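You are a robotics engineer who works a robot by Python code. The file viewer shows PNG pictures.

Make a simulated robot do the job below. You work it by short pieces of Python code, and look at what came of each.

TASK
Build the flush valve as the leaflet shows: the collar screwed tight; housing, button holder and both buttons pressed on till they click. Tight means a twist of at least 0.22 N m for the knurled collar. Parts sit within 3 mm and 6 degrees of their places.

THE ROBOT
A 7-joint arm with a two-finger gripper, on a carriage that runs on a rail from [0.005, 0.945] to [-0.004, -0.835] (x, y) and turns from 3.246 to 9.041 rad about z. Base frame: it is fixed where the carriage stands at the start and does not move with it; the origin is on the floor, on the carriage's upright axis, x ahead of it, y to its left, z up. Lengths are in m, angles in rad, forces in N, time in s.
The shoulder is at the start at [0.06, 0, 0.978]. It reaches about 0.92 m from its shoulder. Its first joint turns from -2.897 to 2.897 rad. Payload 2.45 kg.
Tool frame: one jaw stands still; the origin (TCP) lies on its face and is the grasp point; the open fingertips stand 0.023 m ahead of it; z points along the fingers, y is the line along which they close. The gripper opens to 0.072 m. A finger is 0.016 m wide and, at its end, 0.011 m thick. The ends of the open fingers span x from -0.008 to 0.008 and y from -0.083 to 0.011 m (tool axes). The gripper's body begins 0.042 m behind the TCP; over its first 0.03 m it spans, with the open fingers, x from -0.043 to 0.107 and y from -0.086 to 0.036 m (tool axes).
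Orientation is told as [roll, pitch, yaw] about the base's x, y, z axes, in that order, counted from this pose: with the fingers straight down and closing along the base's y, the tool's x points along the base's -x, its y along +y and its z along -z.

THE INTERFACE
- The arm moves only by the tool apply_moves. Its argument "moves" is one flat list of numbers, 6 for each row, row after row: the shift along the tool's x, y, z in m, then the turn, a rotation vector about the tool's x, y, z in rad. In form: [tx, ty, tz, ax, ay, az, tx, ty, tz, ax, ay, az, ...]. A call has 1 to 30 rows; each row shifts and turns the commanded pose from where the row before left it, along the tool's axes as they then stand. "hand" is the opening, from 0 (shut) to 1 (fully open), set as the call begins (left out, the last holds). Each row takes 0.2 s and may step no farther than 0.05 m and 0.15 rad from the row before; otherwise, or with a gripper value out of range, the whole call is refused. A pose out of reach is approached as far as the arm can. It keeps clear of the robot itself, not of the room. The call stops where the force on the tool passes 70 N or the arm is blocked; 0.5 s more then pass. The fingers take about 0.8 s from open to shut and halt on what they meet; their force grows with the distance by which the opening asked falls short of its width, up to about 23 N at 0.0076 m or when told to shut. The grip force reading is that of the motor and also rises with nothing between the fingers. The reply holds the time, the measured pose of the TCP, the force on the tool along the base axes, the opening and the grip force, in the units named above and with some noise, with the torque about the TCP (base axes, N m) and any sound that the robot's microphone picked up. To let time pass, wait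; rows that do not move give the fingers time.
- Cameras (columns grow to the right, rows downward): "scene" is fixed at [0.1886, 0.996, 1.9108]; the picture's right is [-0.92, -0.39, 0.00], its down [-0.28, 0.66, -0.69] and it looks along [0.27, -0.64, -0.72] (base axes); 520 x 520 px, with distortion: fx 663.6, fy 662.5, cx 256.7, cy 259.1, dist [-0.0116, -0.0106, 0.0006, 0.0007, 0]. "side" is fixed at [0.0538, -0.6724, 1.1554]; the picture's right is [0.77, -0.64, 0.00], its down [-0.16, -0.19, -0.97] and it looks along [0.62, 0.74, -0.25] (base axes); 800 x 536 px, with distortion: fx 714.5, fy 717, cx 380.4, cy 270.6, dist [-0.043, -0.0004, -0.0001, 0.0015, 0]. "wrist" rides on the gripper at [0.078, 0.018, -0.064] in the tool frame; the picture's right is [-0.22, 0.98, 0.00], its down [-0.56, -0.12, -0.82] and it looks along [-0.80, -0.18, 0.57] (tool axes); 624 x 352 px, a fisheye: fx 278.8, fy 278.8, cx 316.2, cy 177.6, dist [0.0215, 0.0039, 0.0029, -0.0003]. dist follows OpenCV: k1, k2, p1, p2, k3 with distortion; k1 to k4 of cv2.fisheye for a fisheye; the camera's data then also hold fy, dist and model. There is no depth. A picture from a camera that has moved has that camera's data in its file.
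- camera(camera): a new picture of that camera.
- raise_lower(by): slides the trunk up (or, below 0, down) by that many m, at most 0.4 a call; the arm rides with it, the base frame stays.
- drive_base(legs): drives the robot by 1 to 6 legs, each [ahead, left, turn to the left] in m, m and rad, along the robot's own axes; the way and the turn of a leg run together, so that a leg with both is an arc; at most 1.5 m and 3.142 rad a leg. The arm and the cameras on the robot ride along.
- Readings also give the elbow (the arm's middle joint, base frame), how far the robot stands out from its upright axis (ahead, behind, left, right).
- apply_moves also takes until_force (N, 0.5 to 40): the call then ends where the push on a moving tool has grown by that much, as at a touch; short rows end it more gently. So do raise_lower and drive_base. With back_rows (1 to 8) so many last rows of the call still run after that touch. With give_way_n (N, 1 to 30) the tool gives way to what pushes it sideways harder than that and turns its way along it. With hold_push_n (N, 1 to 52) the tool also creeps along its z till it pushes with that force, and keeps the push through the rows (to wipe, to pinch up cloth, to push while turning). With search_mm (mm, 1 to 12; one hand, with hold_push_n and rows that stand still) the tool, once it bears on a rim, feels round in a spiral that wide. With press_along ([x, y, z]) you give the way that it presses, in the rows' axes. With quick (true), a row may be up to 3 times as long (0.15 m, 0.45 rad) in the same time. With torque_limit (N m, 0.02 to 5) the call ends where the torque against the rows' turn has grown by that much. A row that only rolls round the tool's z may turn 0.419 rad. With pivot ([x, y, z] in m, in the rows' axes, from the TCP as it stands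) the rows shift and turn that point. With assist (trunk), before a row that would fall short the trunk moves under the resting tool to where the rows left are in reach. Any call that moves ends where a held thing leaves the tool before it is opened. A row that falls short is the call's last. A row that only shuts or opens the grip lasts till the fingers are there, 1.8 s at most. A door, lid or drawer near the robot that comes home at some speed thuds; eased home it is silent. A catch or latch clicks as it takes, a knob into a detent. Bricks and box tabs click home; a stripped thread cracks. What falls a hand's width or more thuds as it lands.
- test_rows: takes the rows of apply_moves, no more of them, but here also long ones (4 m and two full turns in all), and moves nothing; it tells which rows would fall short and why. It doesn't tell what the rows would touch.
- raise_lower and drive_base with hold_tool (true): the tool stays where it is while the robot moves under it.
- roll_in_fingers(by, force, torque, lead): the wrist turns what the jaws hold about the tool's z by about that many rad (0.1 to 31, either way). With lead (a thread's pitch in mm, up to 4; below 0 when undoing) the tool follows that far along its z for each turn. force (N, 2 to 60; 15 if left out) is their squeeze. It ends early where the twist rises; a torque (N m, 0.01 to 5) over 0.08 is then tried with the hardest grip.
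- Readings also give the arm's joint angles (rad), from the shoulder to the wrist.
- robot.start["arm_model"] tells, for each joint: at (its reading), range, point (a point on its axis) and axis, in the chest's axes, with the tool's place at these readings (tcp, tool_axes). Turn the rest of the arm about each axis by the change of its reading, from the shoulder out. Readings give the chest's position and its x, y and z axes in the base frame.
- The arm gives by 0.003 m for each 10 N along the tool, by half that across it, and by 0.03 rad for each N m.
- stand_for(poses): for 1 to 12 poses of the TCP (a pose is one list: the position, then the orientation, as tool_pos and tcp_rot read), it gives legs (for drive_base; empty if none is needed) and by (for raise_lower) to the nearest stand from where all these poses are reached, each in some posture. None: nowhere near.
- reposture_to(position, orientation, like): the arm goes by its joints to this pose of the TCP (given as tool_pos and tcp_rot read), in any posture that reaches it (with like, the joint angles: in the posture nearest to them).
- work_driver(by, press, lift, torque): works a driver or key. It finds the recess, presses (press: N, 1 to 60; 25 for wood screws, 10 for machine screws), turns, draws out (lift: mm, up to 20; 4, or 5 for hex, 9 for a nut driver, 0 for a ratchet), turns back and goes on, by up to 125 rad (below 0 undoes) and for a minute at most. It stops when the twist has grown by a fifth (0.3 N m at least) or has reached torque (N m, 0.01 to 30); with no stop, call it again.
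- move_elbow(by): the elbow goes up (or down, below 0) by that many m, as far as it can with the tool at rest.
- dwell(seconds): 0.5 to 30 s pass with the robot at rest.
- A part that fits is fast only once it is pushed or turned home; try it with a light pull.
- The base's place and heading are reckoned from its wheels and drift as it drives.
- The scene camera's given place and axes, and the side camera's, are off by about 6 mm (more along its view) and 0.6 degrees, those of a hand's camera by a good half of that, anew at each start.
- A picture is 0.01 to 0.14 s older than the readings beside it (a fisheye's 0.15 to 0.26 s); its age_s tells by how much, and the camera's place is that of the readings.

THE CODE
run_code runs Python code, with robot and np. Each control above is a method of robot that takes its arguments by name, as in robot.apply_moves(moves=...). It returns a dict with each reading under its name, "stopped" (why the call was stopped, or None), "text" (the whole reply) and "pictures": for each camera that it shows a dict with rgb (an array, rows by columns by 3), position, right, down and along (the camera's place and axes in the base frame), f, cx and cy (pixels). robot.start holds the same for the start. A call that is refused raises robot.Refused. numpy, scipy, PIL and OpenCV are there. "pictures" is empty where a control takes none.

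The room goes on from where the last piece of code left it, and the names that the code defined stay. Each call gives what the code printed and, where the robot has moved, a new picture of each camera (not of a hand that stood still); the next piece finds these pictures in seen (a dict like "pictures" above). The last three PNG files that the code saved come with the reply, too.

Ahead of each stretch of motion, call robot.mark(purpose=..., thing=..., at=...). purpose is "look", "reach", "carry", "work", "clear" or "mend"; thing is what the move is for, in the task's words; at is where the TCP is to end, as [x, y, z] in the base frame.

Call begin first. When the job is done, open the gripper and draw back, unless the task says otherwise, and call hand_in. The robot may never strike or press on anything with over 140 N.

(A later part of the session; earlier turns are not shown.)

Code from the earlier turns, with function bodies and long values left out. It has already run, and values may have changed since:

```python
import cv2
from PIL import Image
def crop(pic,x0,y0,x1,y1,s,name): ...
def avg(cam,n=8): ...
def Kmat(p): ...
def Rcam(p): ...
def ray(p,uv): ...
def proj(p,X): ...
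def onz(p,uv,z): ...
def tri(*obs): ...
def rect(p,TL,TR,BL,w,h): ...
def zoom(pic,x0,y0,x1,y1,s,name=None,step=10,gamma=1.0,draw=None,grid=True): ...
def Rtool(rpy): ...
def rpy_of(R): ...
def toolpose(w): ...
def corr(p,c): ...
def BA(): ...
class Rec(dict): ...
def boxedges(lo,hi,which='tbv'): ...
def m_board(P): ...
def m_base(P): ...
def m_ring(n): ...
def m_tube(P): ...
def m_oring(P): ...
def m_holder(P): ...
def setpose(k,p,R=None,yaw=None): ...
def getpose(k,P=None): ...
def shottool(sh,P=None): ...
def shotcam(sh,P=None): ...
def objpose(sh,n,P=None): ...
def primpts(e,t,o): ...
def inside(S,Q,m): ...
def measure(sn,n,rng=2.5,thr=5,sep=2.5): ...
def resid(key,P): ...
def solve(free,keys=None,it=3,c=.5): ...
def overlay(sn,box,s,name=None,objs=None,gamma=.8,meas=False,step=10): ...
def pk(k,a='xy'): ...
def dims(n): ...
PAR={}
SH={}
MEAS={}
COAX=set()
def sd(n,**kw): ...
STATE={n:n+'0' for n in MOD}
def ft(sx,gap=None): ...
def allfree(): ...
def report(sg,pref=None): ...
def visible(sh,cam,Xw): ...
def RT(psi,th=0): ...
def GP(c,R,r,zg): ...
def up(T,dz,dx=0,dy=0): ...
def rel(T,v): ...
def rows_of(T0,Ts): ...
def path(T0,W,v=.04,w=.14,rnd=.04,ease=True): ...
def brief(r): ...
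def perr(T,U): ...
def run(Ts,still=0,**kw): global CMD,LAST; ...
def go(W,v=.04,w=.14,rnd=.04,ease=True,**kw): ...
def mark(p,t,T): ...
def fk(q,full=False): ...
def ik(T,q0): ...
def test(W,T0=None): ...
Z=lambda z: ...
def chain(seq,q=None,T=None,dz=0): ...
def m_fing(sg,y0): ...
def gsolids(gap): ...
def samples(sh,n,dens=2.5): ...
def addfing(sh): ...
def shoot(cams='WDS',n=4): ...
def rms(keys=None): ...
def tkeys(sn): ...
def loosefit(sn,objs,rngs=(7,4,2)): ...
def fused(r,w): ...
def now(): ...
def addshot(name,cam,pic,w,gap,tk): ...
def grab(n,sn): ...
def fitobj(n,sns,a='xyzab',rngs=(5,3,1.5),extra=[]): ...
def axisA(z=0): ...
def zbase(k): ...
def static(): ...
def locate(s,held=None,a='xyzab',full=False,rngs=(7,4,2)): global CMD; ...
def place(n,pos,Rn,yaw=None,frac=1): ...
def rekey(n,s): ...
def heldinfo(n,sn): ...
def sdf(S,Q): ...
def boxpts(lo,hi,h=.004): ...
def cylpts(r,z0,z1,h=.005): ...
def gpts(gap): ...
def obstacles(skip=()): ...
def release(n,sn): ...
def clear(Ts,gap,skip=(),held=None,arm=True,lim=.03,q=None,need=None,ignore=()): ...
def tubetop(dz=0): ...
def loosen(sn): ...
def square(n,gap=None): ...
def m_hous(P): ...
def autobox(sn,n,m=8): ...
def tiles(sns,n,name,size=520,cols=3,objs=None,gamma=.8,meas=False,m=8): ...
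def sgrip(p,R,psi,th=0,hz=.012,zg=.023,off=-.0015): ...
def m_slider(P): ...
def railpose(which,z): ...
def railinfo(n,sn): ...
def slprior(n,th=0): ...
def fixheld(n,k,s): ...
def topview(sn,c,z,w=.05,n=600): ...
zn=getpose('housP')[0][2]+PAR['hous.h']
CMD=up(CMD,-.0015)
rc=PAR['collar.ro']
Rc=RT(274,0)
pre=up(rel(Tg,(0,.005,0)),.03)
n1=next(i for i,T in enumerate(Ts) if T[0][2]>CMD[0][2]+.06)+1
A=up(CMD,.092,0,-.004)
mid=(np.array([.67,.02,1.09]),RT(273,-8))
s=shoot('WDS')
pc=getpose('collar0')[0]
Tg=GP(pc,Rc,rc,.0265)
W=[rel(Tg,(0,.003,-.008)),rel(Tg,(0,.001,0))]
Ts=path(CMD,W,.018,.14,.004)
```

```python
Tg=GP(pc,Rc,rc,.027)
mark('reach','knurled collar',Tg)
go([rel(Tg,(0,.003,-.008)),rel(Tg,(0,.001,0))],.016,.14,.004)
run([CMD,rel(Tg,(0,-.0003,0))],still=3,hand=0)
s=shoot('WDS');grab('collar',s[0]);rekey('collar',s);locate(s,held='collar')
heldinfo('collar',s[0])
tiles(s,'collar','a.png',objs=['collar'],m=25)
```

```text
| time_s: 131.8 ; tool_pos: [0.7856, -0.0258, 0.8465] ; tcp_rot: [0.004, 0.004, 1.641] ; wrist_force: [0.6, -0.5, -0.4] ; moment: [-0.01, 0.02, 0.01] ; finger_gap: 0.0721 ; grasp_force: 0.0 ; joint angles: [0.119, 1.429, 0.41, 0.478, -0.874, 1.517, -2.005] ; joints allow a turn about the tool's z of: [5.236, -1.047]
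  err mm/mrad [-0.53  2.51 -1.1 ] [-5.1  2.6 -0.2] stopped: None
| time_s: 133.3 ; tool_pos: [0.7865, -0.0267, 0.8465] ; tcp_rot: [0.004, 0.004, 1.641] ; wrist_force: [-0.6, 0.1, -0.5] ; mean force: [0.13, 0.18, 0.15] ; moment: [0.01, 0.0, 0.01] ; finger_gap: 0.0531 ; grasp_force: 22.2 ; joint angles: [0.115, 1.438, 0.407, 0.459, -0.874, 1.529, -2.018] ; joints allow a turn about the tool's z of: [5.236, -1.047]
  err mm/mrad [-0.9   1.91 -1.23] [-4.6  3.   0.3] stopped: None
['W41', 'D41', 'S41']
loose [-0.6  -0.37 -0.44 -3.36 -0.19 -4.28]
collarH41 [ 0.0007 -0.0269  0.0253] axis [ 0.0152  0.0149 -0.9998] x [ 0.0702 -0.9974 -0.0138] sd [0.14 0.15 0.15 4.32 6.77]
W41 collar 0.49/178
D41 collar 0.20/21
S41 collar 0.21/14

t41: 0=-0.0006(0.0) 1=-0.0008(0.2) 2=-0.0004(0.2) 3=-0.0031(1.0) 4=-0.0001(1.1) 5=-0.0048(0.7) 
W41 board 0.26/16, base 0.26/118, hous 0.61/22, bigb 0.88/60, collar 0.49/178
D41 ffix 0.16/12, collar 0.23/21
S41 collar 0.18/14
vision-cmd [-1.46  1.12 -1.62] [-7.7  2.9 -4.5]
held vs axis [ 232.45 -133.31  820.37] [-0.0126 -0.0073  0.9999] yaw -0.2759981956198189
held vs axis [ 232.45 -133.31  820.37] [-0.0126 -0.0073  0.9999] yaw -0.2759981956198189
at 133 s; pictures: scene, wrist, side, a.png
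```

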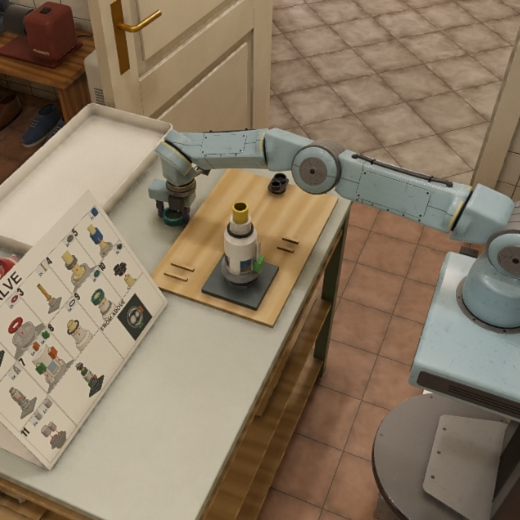

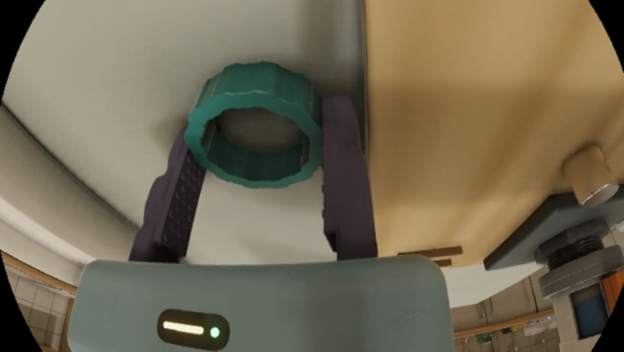

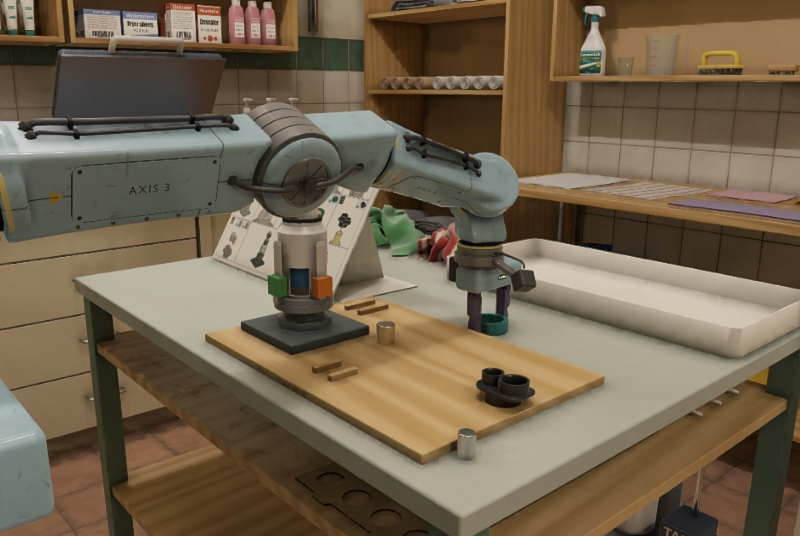

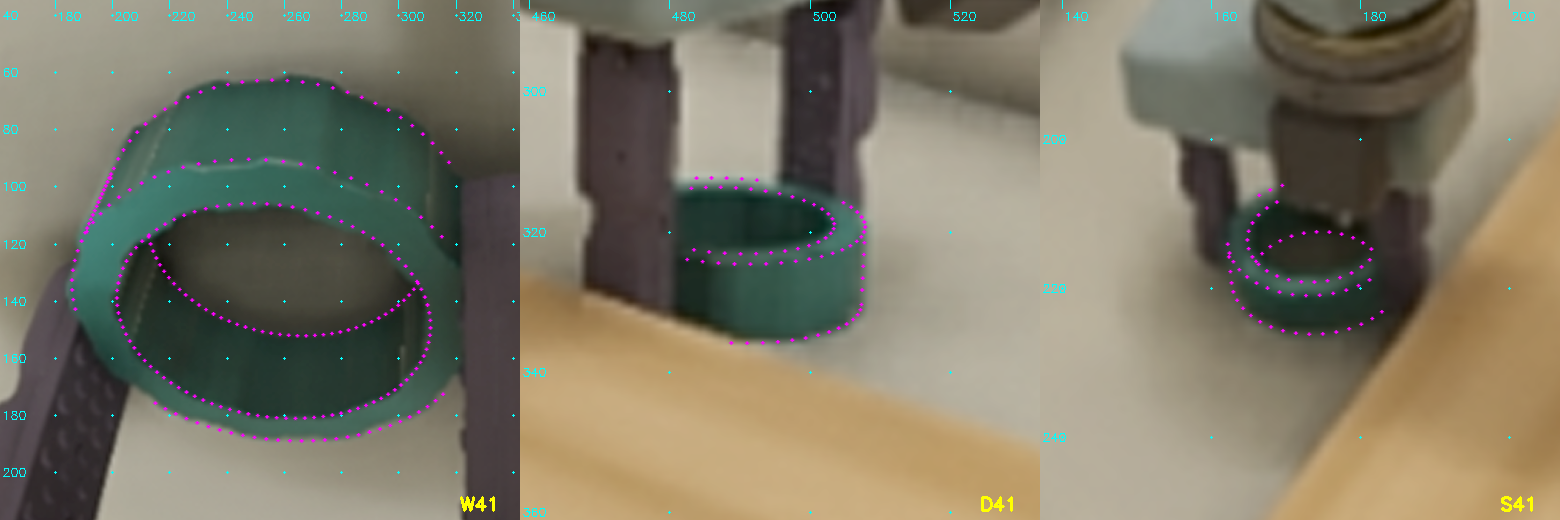

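```python
k=STATE['collar'];print(k,{a:PAR[k+':'+a] for a in 'xyzabc'})
Rp=RT(310,0)
cl=np.array([.0007,-.0269,.0253])
def TC(z,R=None,c=None):
    R=Rp if R is None else R;c=cl if c is None else c
    return (axisA(z)-R@c,R)
print(axisA(1.02),tubetop(0))
Tab=TC(1.0514+.008)
W=[up(CMD,.03,-.001),(np.array([.73,0.0,1.02]),RT(288)),up(Tab,.03,.06,-.035),up(Tab,.025),Tab]
Ts=path(CMD,W,.035,.14,.02)
clear(Ts,.053,held='collar',skip=('collar',))
print(test(W))
```

```text
collarH41 {'x': np.float64(0.0007073481224899164), 'y': np.float64(-0.026957000749124292), 'z': np.float64(0.02528829846381271), 'a': np.float64(0.010529763643187464), 'b': np.float64(-0.012481719609526196), 'c': 0.0}
[0.5803 0.107  1.02  ] [0.5803 0.107  1.0515]
q [ 0.3   0.55  0.69  1.69 -0.73  1.23 -2.09] ikerr 0.000 minq6 1.23 n 15 ffix-board 6.7@0; held-table 13.1@0; held-tube 14.2@14; fmov-tube 14.7@14; ffix-tube 15.3@14; fmov-table 15.5@0; ffix-table 15.8@0; held-board 15.8@0
every row is in reach
None
at 133 s; pictures: scene, wrist, side
```

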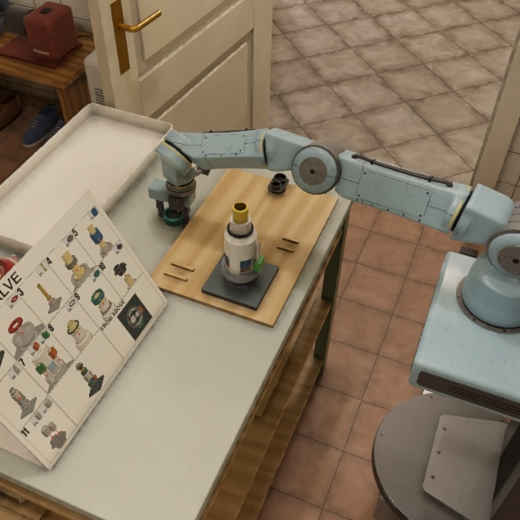

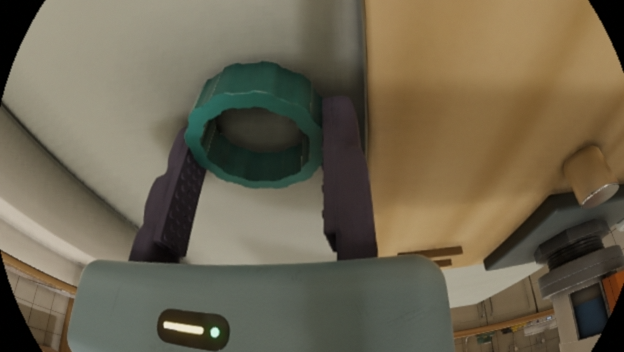

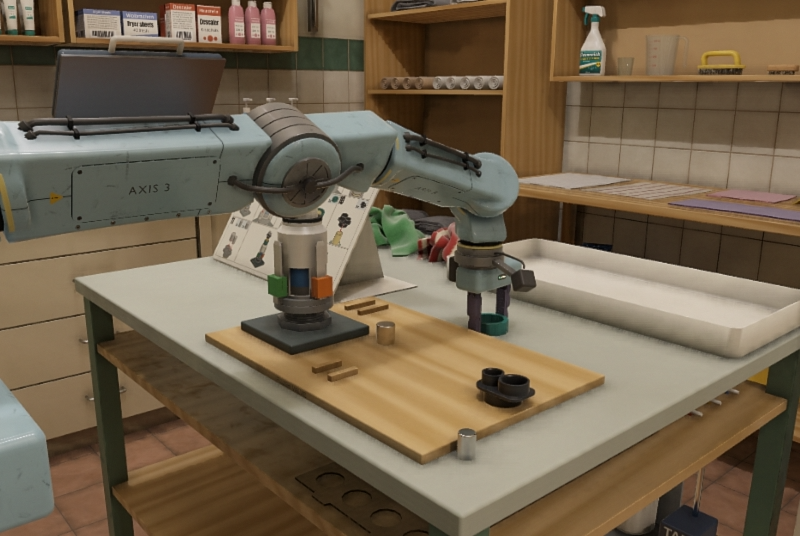

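```python
Rp=RT(330,0)
Tab=TC(1.0514+.007)
W=[up(CMD,.03,-.001),(np.array([.73,0.0,1.02]),RT(298)),up(Tab,.03,.06,-.035),up(Tab,.025),Tab]
Ts=path(CMD,W,.032,.14,.02)
clear(Ts,.053,held='collar',skip=('collar',),need=.003)
mark('carry','knurled collar',TC(zn))
run(Ts,still=2)
s=shoot('WDS');rekey('collar',s);locate(s,held='collar')
tiles(s,'collar','a.png',objs=['collar','tube','hous'],m=35)
```

```text
q [ 0.34  0.58  0.74  1.67 -0.78  1.26 -2.43] ikerr 0.000 minq6 1.26 n 16 ffix-board 5.9@0; held-table 11.9@0; held-tube 13.8@15; fmov-tube 13.9@15; fmov-table 14.4@0; ffix-table 14.6@0; ffix-tube 14.8@15; held-board 15.7@0
| time_s: 137.0 ; tool_pos: [0.5637, 0.0819, 1.0823] ; tcp_rot: [-0.003, 0.003, 2.623] ; wrist_force: [-0.5, -0.1, -0.6] ; mean force: [0.37, 0.09, -0.47] ; moment: [0.0, 0.03, 0.01] ; finger_gap: 0.0531 ; grasp_force: 22.5 ; joint angles: [0.368, 0.586, 0.784, 1.684, -0.81, 1.25, -2.407] ; joints allow a turn about the tool's z of: [6.283, -0.698]
  err mm/mrad [-2.7  -1.89 -1.59] [ 1.8 -4.2  5.2] stopped: None
['W42', 'D42', 'S42']
loose [ 0.28  0.28 -1.33  2.88  1.65  2.95]
collarH42 [ 0.002  -0.0263  0.0237] axis [-0.0041 -0.0001 -1.    ] x [ 0.0701 -0.9975 -0.0002] sd [0.09 0.1  0.1  3.63 4.52]
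W42 collar 0.55/181
D42 collar 0.19/28
S42 collar 0.17/26

t42: 0=0.0002(0.1) 1=0.0002(0.1) 2=-0.0005(0.2) 3=0.0020(1.1) 4=0.0001(0.7) 5=-0.0002(1.8) 
W42 board 0.29/39, base 0.05/14, tube 1.32/35, hous 0.23/80, oring 0.28/59, green 0.30/8, collar 0.52/181
D42 ffix 0.33/18, collar 0.23/28
S42 collar 0.15/26
vision-cmd [-2.48 -1.73 -2.09] [ 3.8 -4.1  5. ]
held vs axis [  -1.69   -2.46 1057.78] [-0.0085 -0.0042  1.    ] yaw 56.2670951696303
at 137 s; pictures: scene, wrist, side, a.png
```

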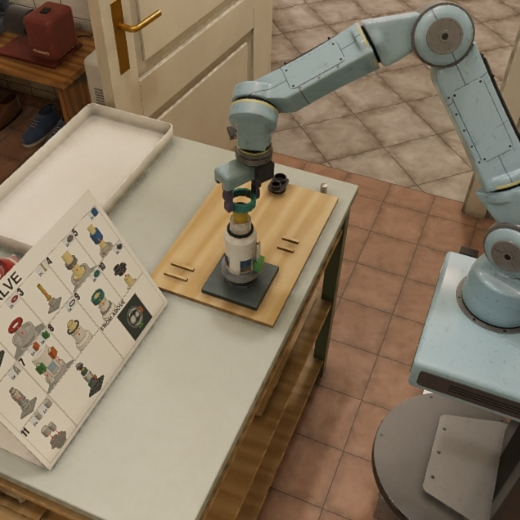

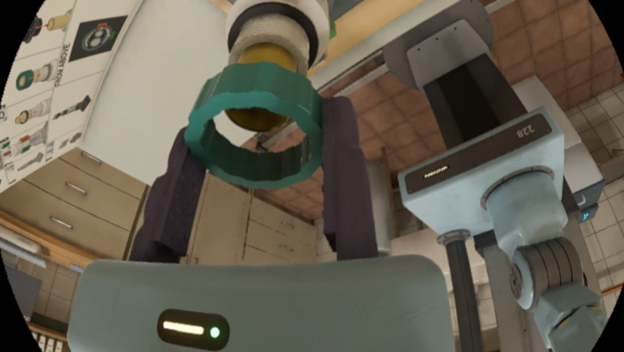

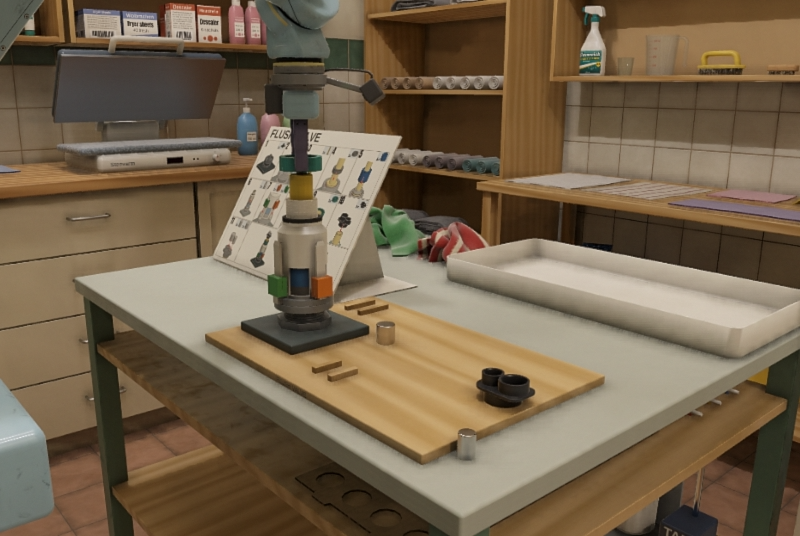

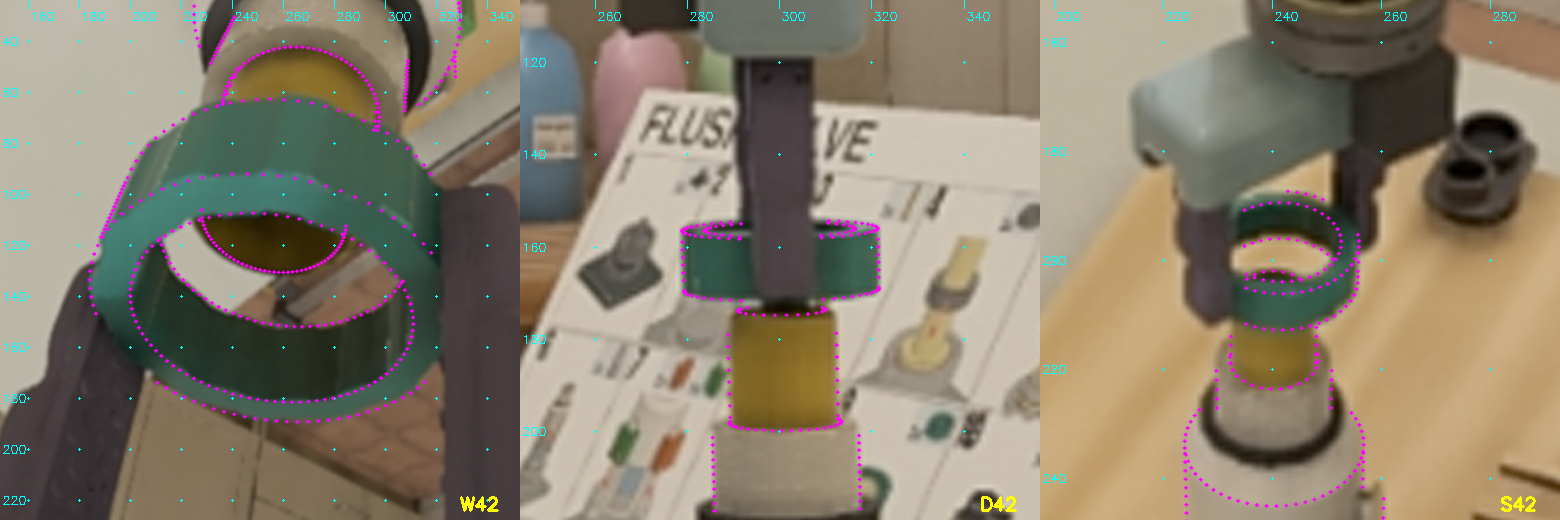

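```python
fixheld('collar','collarH41',s)
for sn in s+['W41','D41','S41']: MEAS.pop((sn,'collar'),None)
fitobj('collar',s+['W41','D41','S41'],'xyzab',extra=['collar.ro','collar.ri','collar.h'])
print([PAR[k] for k in ['collar.ro','collar.ri','collar.h']])
heldinfo('collar','W41');heldinfo('collar','W42')
tiles(s,'collar','a.png',objs=['collar','tube','hous','ffix','fmov'],m=20)
```

```text
collarH41 [ 0.0016 -0.0265  0.0241] axis [ 0.0018  0.007  -1.    ] x [ 0.0701 -0.9975 -0.0068] sd [0.09 0.09 0.13 3.43 4.07 0.07 0.09 0.12]
W42 collar 0.52/184
D42 collar 0.16/28
S42 collar 0.25/24
W41 collar 0.59/191
D41 collar 0.38/23
S41 collar 0.44/12
[np.float64(0.0276755786689209), np.float64(0.021272151826725403), np.float64(0.016520986334678207)]
held vs axis [ 232.06 -134.21  821.61] [-0.0039  0.0054  1.    ] yaw -0.2735396564052096
held vs axis [  -1.91   -2.36 1057.69] [-0.006  -0.0107  0.9999] yaw 56.26943363505946
Traceback (most recent call last):
  File "code72", line 7, in <module>
    tiles(s,'collar','a.png',objs=['collar','tube','hous','ffix','fmov'],m=20)
    ~~~~~^^^^^^^^^^^^^^^^^^^^^^^^^^^^^^^^^^^^^^^^^^^^^^^^^^^^^^^^^^^^^^^^^^^^^
  File "code36", line 25, in tiles
    b=autobox(sn,n,m);c=overlay(sn,b,size/(b[2]-b[0]),objs=[n] if objs is None else objs,gamma=gamma,meas=meas,step=20);c=cv2.resize(c,(size,size));cv2.putText(c,sn,(size-60,size-10),0,.6,(255,255,0),2);ims.append(c)
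                        ~~~~~~~^^^^^^^^^^^^^^^^^^^^^^^^^^^^^^^^^^^^^^^^^^^^^^^^^^^^^^^^^^^^^^^^^^^^^^^^^^^^^^^^^^^^^^^^
KeyError: 'fmov'
at 137 s; pictures: none, as the robot has not moved
```

```python
cl=np.array([.0014,-.0266,.0246])
T1=TC(1.052);T2=TC(zn+.004)
mark('carry','knurled collar',TC(zn))
go([T1,T2],.012,.14,.003,still=2)
s=shoot('WDS');rekey('collar',s);locate(s,held='collar')
tiles(s,'collar','a.png',objs=['collar','tube','hous'],m=20)
```

```text
| time_s: 138.5 ; tool_pos: [0.5672, 0.0838, 1.0494] ; tcp_rot: [0.003, -0.003, 2.622] ; wrist_force: [0.1, 0.5, 0.5] ; mean force: [-0.43, -0.6, -0.44] ; moment: [0.01, -0.01, -0.03] ; finger_gap: 0.0531 ; grasp_force: 22.2 ; joint angles: [0.342, 0.635, 0.757, 1.709, -0.829, 1.18, -2.349] ; joints allow a turn about the tool's z of: [6.283, -0.873]
  err mm/mrad [ 1.12 -0.44  1.61] [-0.9  3.2  4.6] stopped: None
['W43', 'D43', 'S43']
loose [ 0.33  1.24  0.03 -0.41 -0.79 -3.66]
collarH43 [ 0.0015 -0.0269  0.0244] axis [-0.0004  0.0151 -0.9999] x [ 0.0701 -0.9974 -0.0151] sd [0.1  0.09 0.12 4.37 4.28]
W43 collar 0.64/113
D43 collar 0.30/23
S43 collar 0.18/18

t43: 0=0.0004(0.1) 1=0.0012(0.1) 2=-0.0000(0.1) 3=-0.0004(0.7) 4=-0.0005(0.6) 5=-0.0015(1.7) 
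W43 board 0.29/49, base 0.09/30, tube 0.19/82, hous 0.26/59, oring 0.46/80, green 0.51/6, collar 0.62/113
D43 ffix 0.75/18, collar 0.29/23
S43 collar 0.18/18
vision-cmd [1.51 0.78 1.6 ] [-1.4  2.7  3.1]
held vs axis [   1.6     1.02 1025.15] [-0.0053 -0.0127  0.9999] yaw 56.15472853696391
at 139 s; pictures: scene, wrist, side, a.png
```

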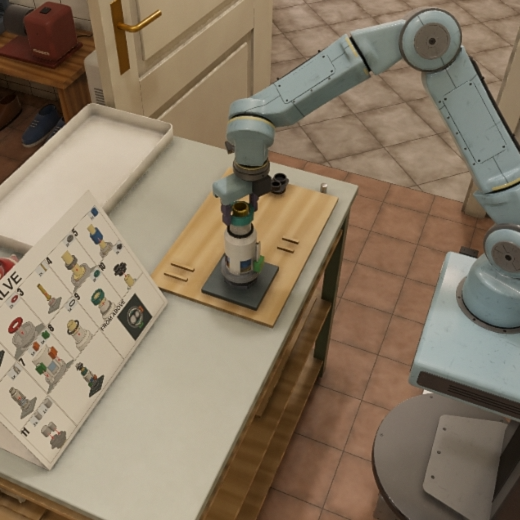

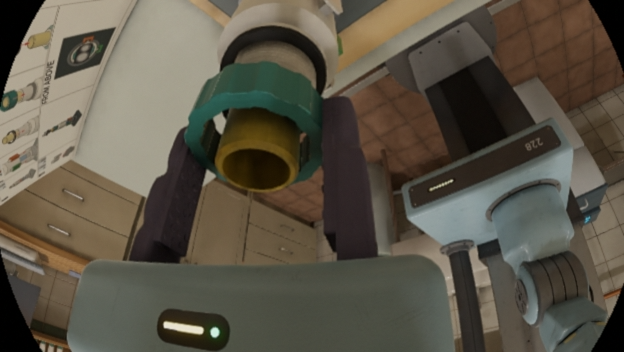

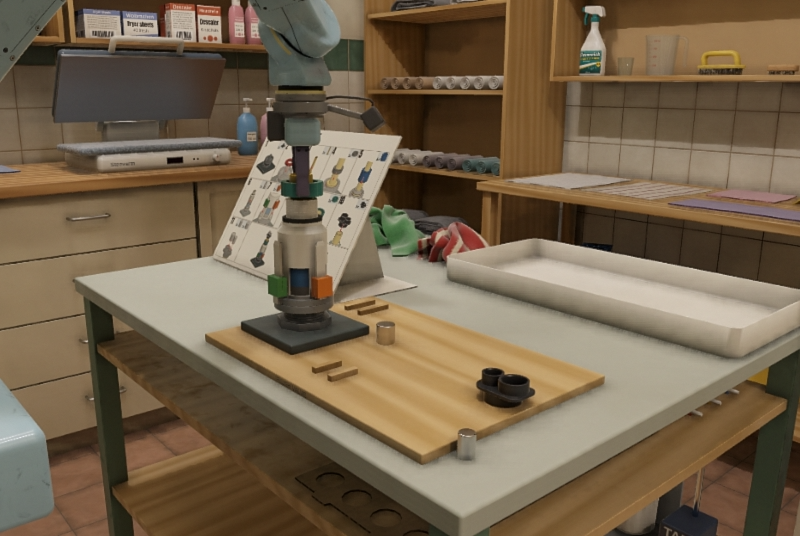

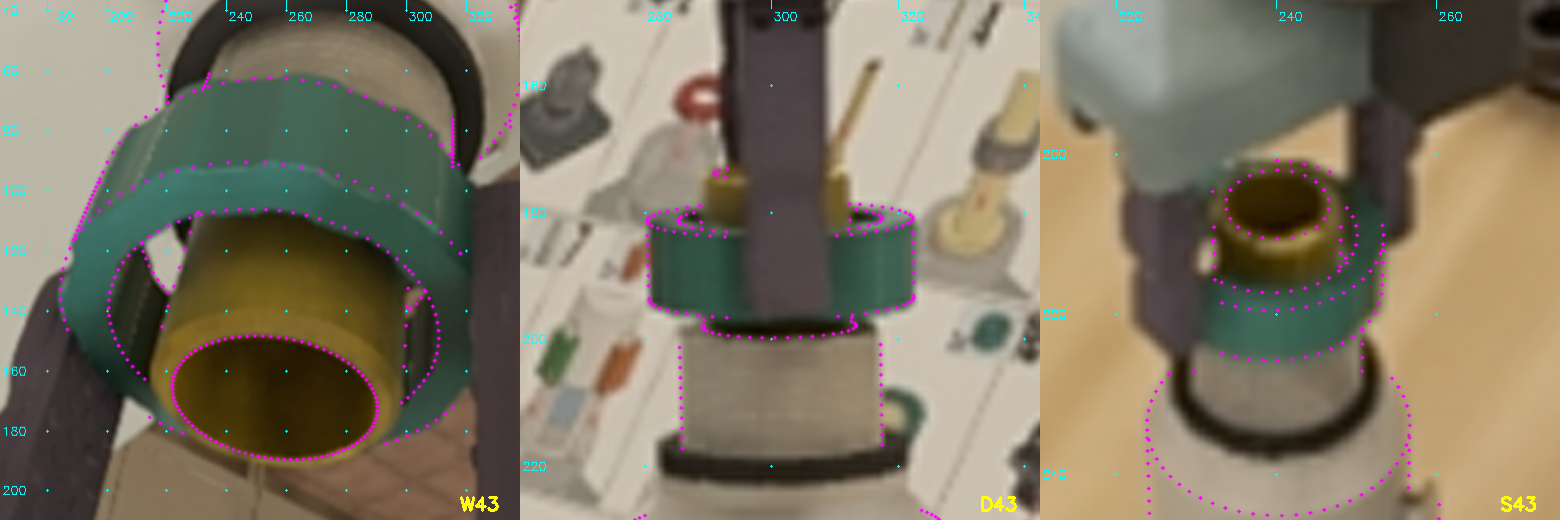

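```python
cl=np.array([.0014,-.0267,.0245])
Ts=[TC(zn+.003),TC(zn+.0015)]+[TC(z) for z in np.arange(zn,zn-.020,-.0015)]
mark('carry','knurled collar',TC(zn-.005))
run(Ts,until_force=4)
s=shoot('WDS');rekey('collar',s);locate(s,held='collar')
tiles(s,'collar','a.png',objs=['collar','tube','hous'],m=20)
```

```text
| time_s: 141.9 ; tool_pos: [0.5652, 0.0853, 1.03] ; tcp_rot: [0.002, 0.0, 2.618] ; wrist_force: [0.2, -0.3, -0.3] ; moment: [-0.02, 0.01, 0.0] ; finger_gap: 0.0531 ; grasp_force: 22.7 ; joint angles: [0.335, 0.656, 0.742, 1.744, -0.834, 1.117, -2.3] ; joints allow a turn about the tool's z of: [6.283, -0.873] ; heard: pop ; stopped in row 14: the force on the tool changed by as much as was asked; the commanded pose now lies on the row's line, as far along as the tool got
  err mm/mrad [-0.68  0.36  5.04] [-0.7 -0.3 -0.1] stopped: stopped in row 14: the force on the tool changed by as much as was asked; the commanded pose now lies on the row's line, as far along as the tool got
['W44', 'D44', 'S44']
loose [-0.13 -0.17  0.01  0.41 -2.19 -4.92]
collarH44 [ 0.0016 -0.0269  0.0248] axis [-0.0037  0.0036 -1.    ] x [ 0.0701 -0.9975 -0.0039] sd [0.11 0.14 0.13 5.16 8.18]
W44 collar 0.45/96
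D44 collar 0.22/26
S44 collar 0.34/18

t44: 0=-0.0000(0.1) 1=-0.0002(0.1) 2=0.0000(0.1) 3=0.0002(0.6) 4=-0.0017(0.6) 5=-0.0021(1.4) 
W44 board 0.30/54, base 0.07/44, tube 0.26/91, hous 0.48/104, oring 0.50/68, green 0.46/12, orange 1.71/1, collar 0.46/96
D44 ffix 0.45/18, collar 0.23/26
S44 collar 0.34/18
vision-cmd [-0.04 -0.2   0.01] [ 0.2 -1.7 -2.1]
held vs axis [  -0.39    0.18 1004.74] [-0.0071 -0.0022  1.    ] yaw 55.85334858341061
at 142 s; pictures: scene, wrist, side, a.png
```

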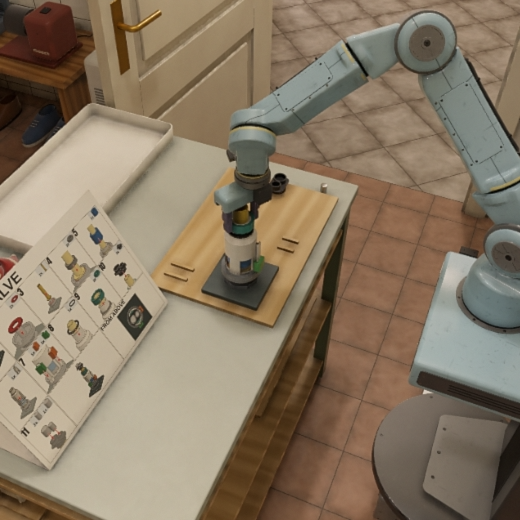

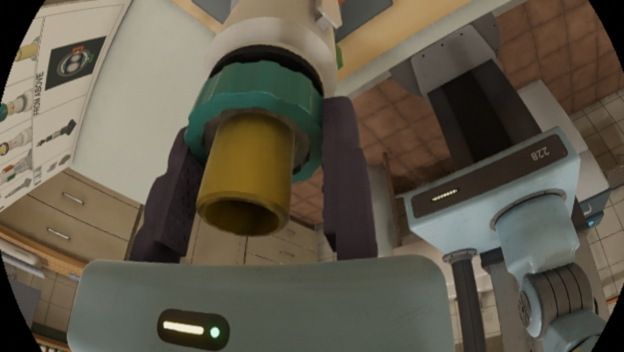

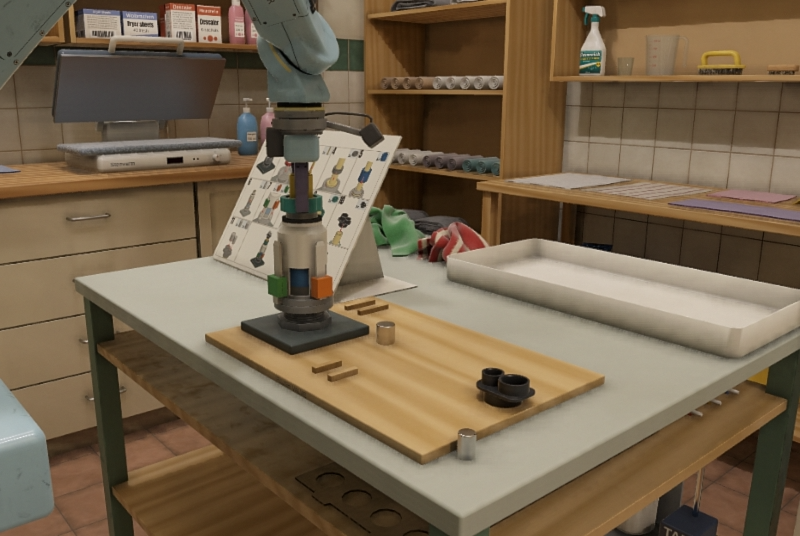

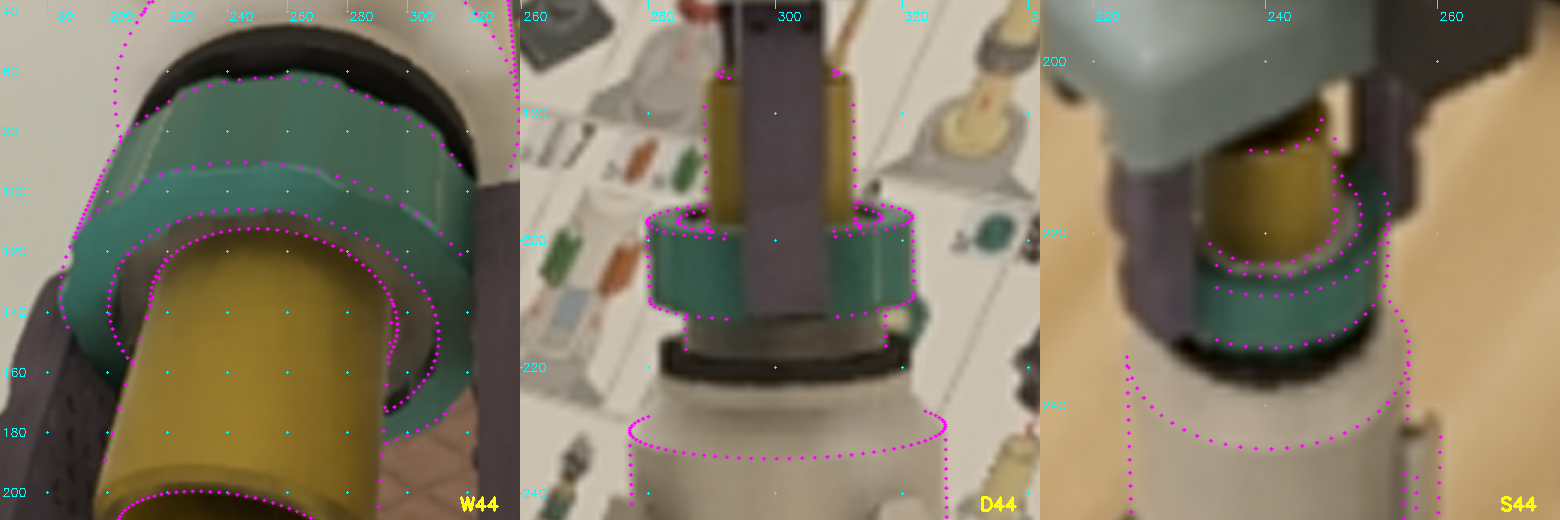

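```python
mark('work','knurled collar',TC(.9955))
r=robot.roll_in_fingers(by=12.5,force=15,torque=.3,lead=2.2)
LAST=r;print(r['text']);CMD=now()
```

```text
time_s: 170.6
tool_pos: [0.6027, 0.0827, 1.0487]
tcp_rot: [0.008, -0.003, 0.354]
wrist_force: [0.5, -0.4, 0.4]
mean force: [0.07, -0.03, -0.07]
moment: [-0.02, -0.02, -0.01]
finger_gap: 0.0
grasp_force: 15.7
joint angles: [-0.035, 0.599, 0.168, 1.578, -0.412, 1.138, -0.431]
elbow: [0.3206, 0.0173, 1.3802]
trunk travel left (down, up): [-0.551, 0.039]
robot x, y, heading: [-0.0055, -0.0025, -0.002]
stands out: [0.657, 0.228, 1.155, 1.046]
chest position: [-0.0013, -0.0006, 1.0666]
chest axes: [[1.0, 0.0, 0.0], [0.0, 1.0, 0.0], [0.0, 0.0, 1.0]]
fingers rolled: 5.411
strokes: 2
stopped: the grip shut on nothing
at 171 s; pictures: scene, wrist, side
```

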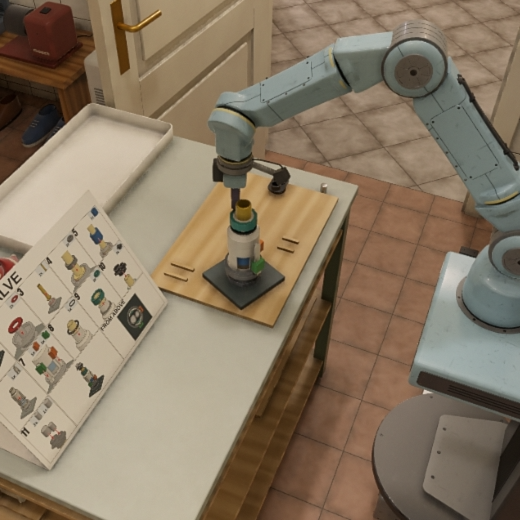

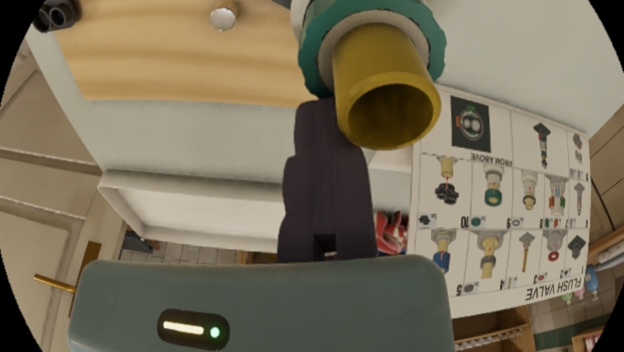

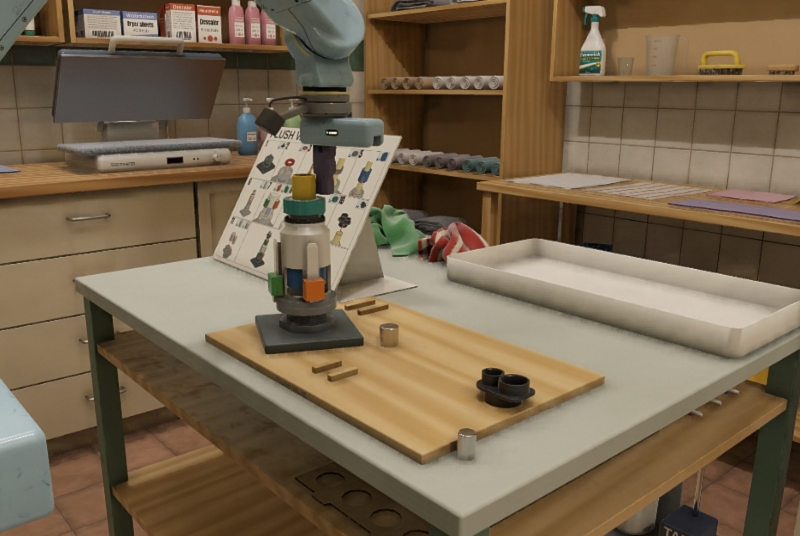

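```python
print(STATE, COAX)
import copy
PAR_before=dict(PAR)
print({k:round(float(v),4) for k,v in PAR.items() if k.startswith(('base','board','green','orange'))})
release('collar','W44')
print(STATE['collar'])
s=shoot('WDS');print(s)
def side_by(a,b,box,sc):
    x0,y0,x1,y1=box
    return np.hstack([cv2.resize(SH[n]['pic']['rgb'][y0:y1,x0:x1],None,fx=sc,fy=sc,interpolation=cv2.INTER_CUBIC) for n in (a,b)])
Image.fromarray(side_by('D44',s[1],(220,110,420,390),4)).save('a.png')
Image.fromarray(side_by('S44',s[2],(170,150,320,330),5)).save('b.png')
Image.fromarray(cv2.resize(SH[s[0]]['pic']['rgb'][::-1,::-1],None,fx=2.6,fy=2.6,interpolation=cv2.INTER_CUBIC)).save('c.png')
```

```text
{'board': 'board0', 'base': 'base0', 'tube': 'tubeP11', 'hous': 'housP', 'oring': 'oringP', 'green': 'greenP', 'orange': 'orangeP', 'holder': 'holder0', 'seal': 'sealP', 'ring': 'ringP', 'float': 'floatP', 'collar': 'collarH44', 'bigb': 'bigb0', 'smallb': 'smallb0'} {'orangeP', 'floatP', 'oringP', 'sealP', 'ringP', 'tubeP11', 'greenP', 'tubeP10', 'housP'}
{'board.w': 0.2987, 'board.l': 0.4391, 'board.h': 0.0111, 'base.w': 0.1288, 'base.hp': 0.0116, 'base.ro': 0.0408, 'base.ri': 0.0341, 'base.hr': 0.0566, 'base.hf': 0.0491, 'base.hb': 0.0389, 'base.rs': 0.0119, 'base.hs': 0.08, 'board0:x': 0.6197, 'board0:y': -0.0283, 'board0:z': 0.8315, 'board0:a': 0.0, 'board0:b': 0.0, 'board0:c': 0.0025, 'base0:x': 0.5803, 'base0:y': 0.107, 'base0:z': 0.0017, 'base0:a': 0.0, 'base0:b': 0.0, 'base0:c': -0.0045, 'green0:x': 0.6705, 'green0:y': -0.2388, 'green0:z': 0.0, 'green0:a': 0.0, 'green0:b': 0.0, 'green0:c': -0.0424, 'orange0:x': 0.7211, 'orange0:y': 0.0803, 'orange0:z': 0.0, 'orange0:a': 0.0, 'orange0:b': 0.0, 'orange0:c': -0.1088, 'greenH:x': -0.0001, 'greenH:y': -0.0123, 'greenH:z': 0.0342, 'greenH:a':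 0.0, 'greenH:b': 0.0, 'greenH:c': 0.0, 'greenH25:x': -0.0017, 'greenH25:y': -0.0124, 'greenH25:z': 0.0332, 'greenH25:a': 0.0003, 'greenH25:b': -0.0063, 'greenH25:c': 0.0024, 'greenH26:x': -0.0008, 'greenH26:y': -0.0135, 'greenH26:z': 0.0325, 'greenH26:a': 0.0, 'greenH26:b': 0.0, 'greenH26:c': 0.0, 'greenP:x': -0.0414, 'greenP:y': 0.0006, 'greenP:z': 0.0626, 'greenP:a': 0.0, 'greenP:b': 0.0, 'greenP:c': 0.0, 'orangeH:x': 0.0063, 'orangeH:y': -0.0117, 'orangeH:z': 0.0352, 'orangeH:a': 0.0, 'orangeH:b': 0.0, 'orangeH:c': 0.0, 'orangeH31:x': 0.0059, 'orangeH31:y': -0.0126, 'orangeH31:z': 0.034, 'orangeH31:a': -0.0049, 'orangeH31:b': -0.0139, 'orangeH31:c': 0.0018, 'orangeH32:x': 0.0065, 'orangeH32:y': -0.0122, 'orangeH32:z': 0.0335, 'orangeH32:a': -0.0051, 'orangeH32:b': 0.0109, 'orangeH32:c': -0.0006, 'orangeP:x': 0.0, 'orangeP:y': -0.0418, 'orangeP:z': 0.0627, 'orangeP:a': 0.0, 'orangeP:b': 0.0, 'orangeP:c': 0.0}
collarP44
['W45', 'D45', 'S45']
['W45', 'D45', 'S45']
at 171 s; pictures: a.png, b.png, c.png
```

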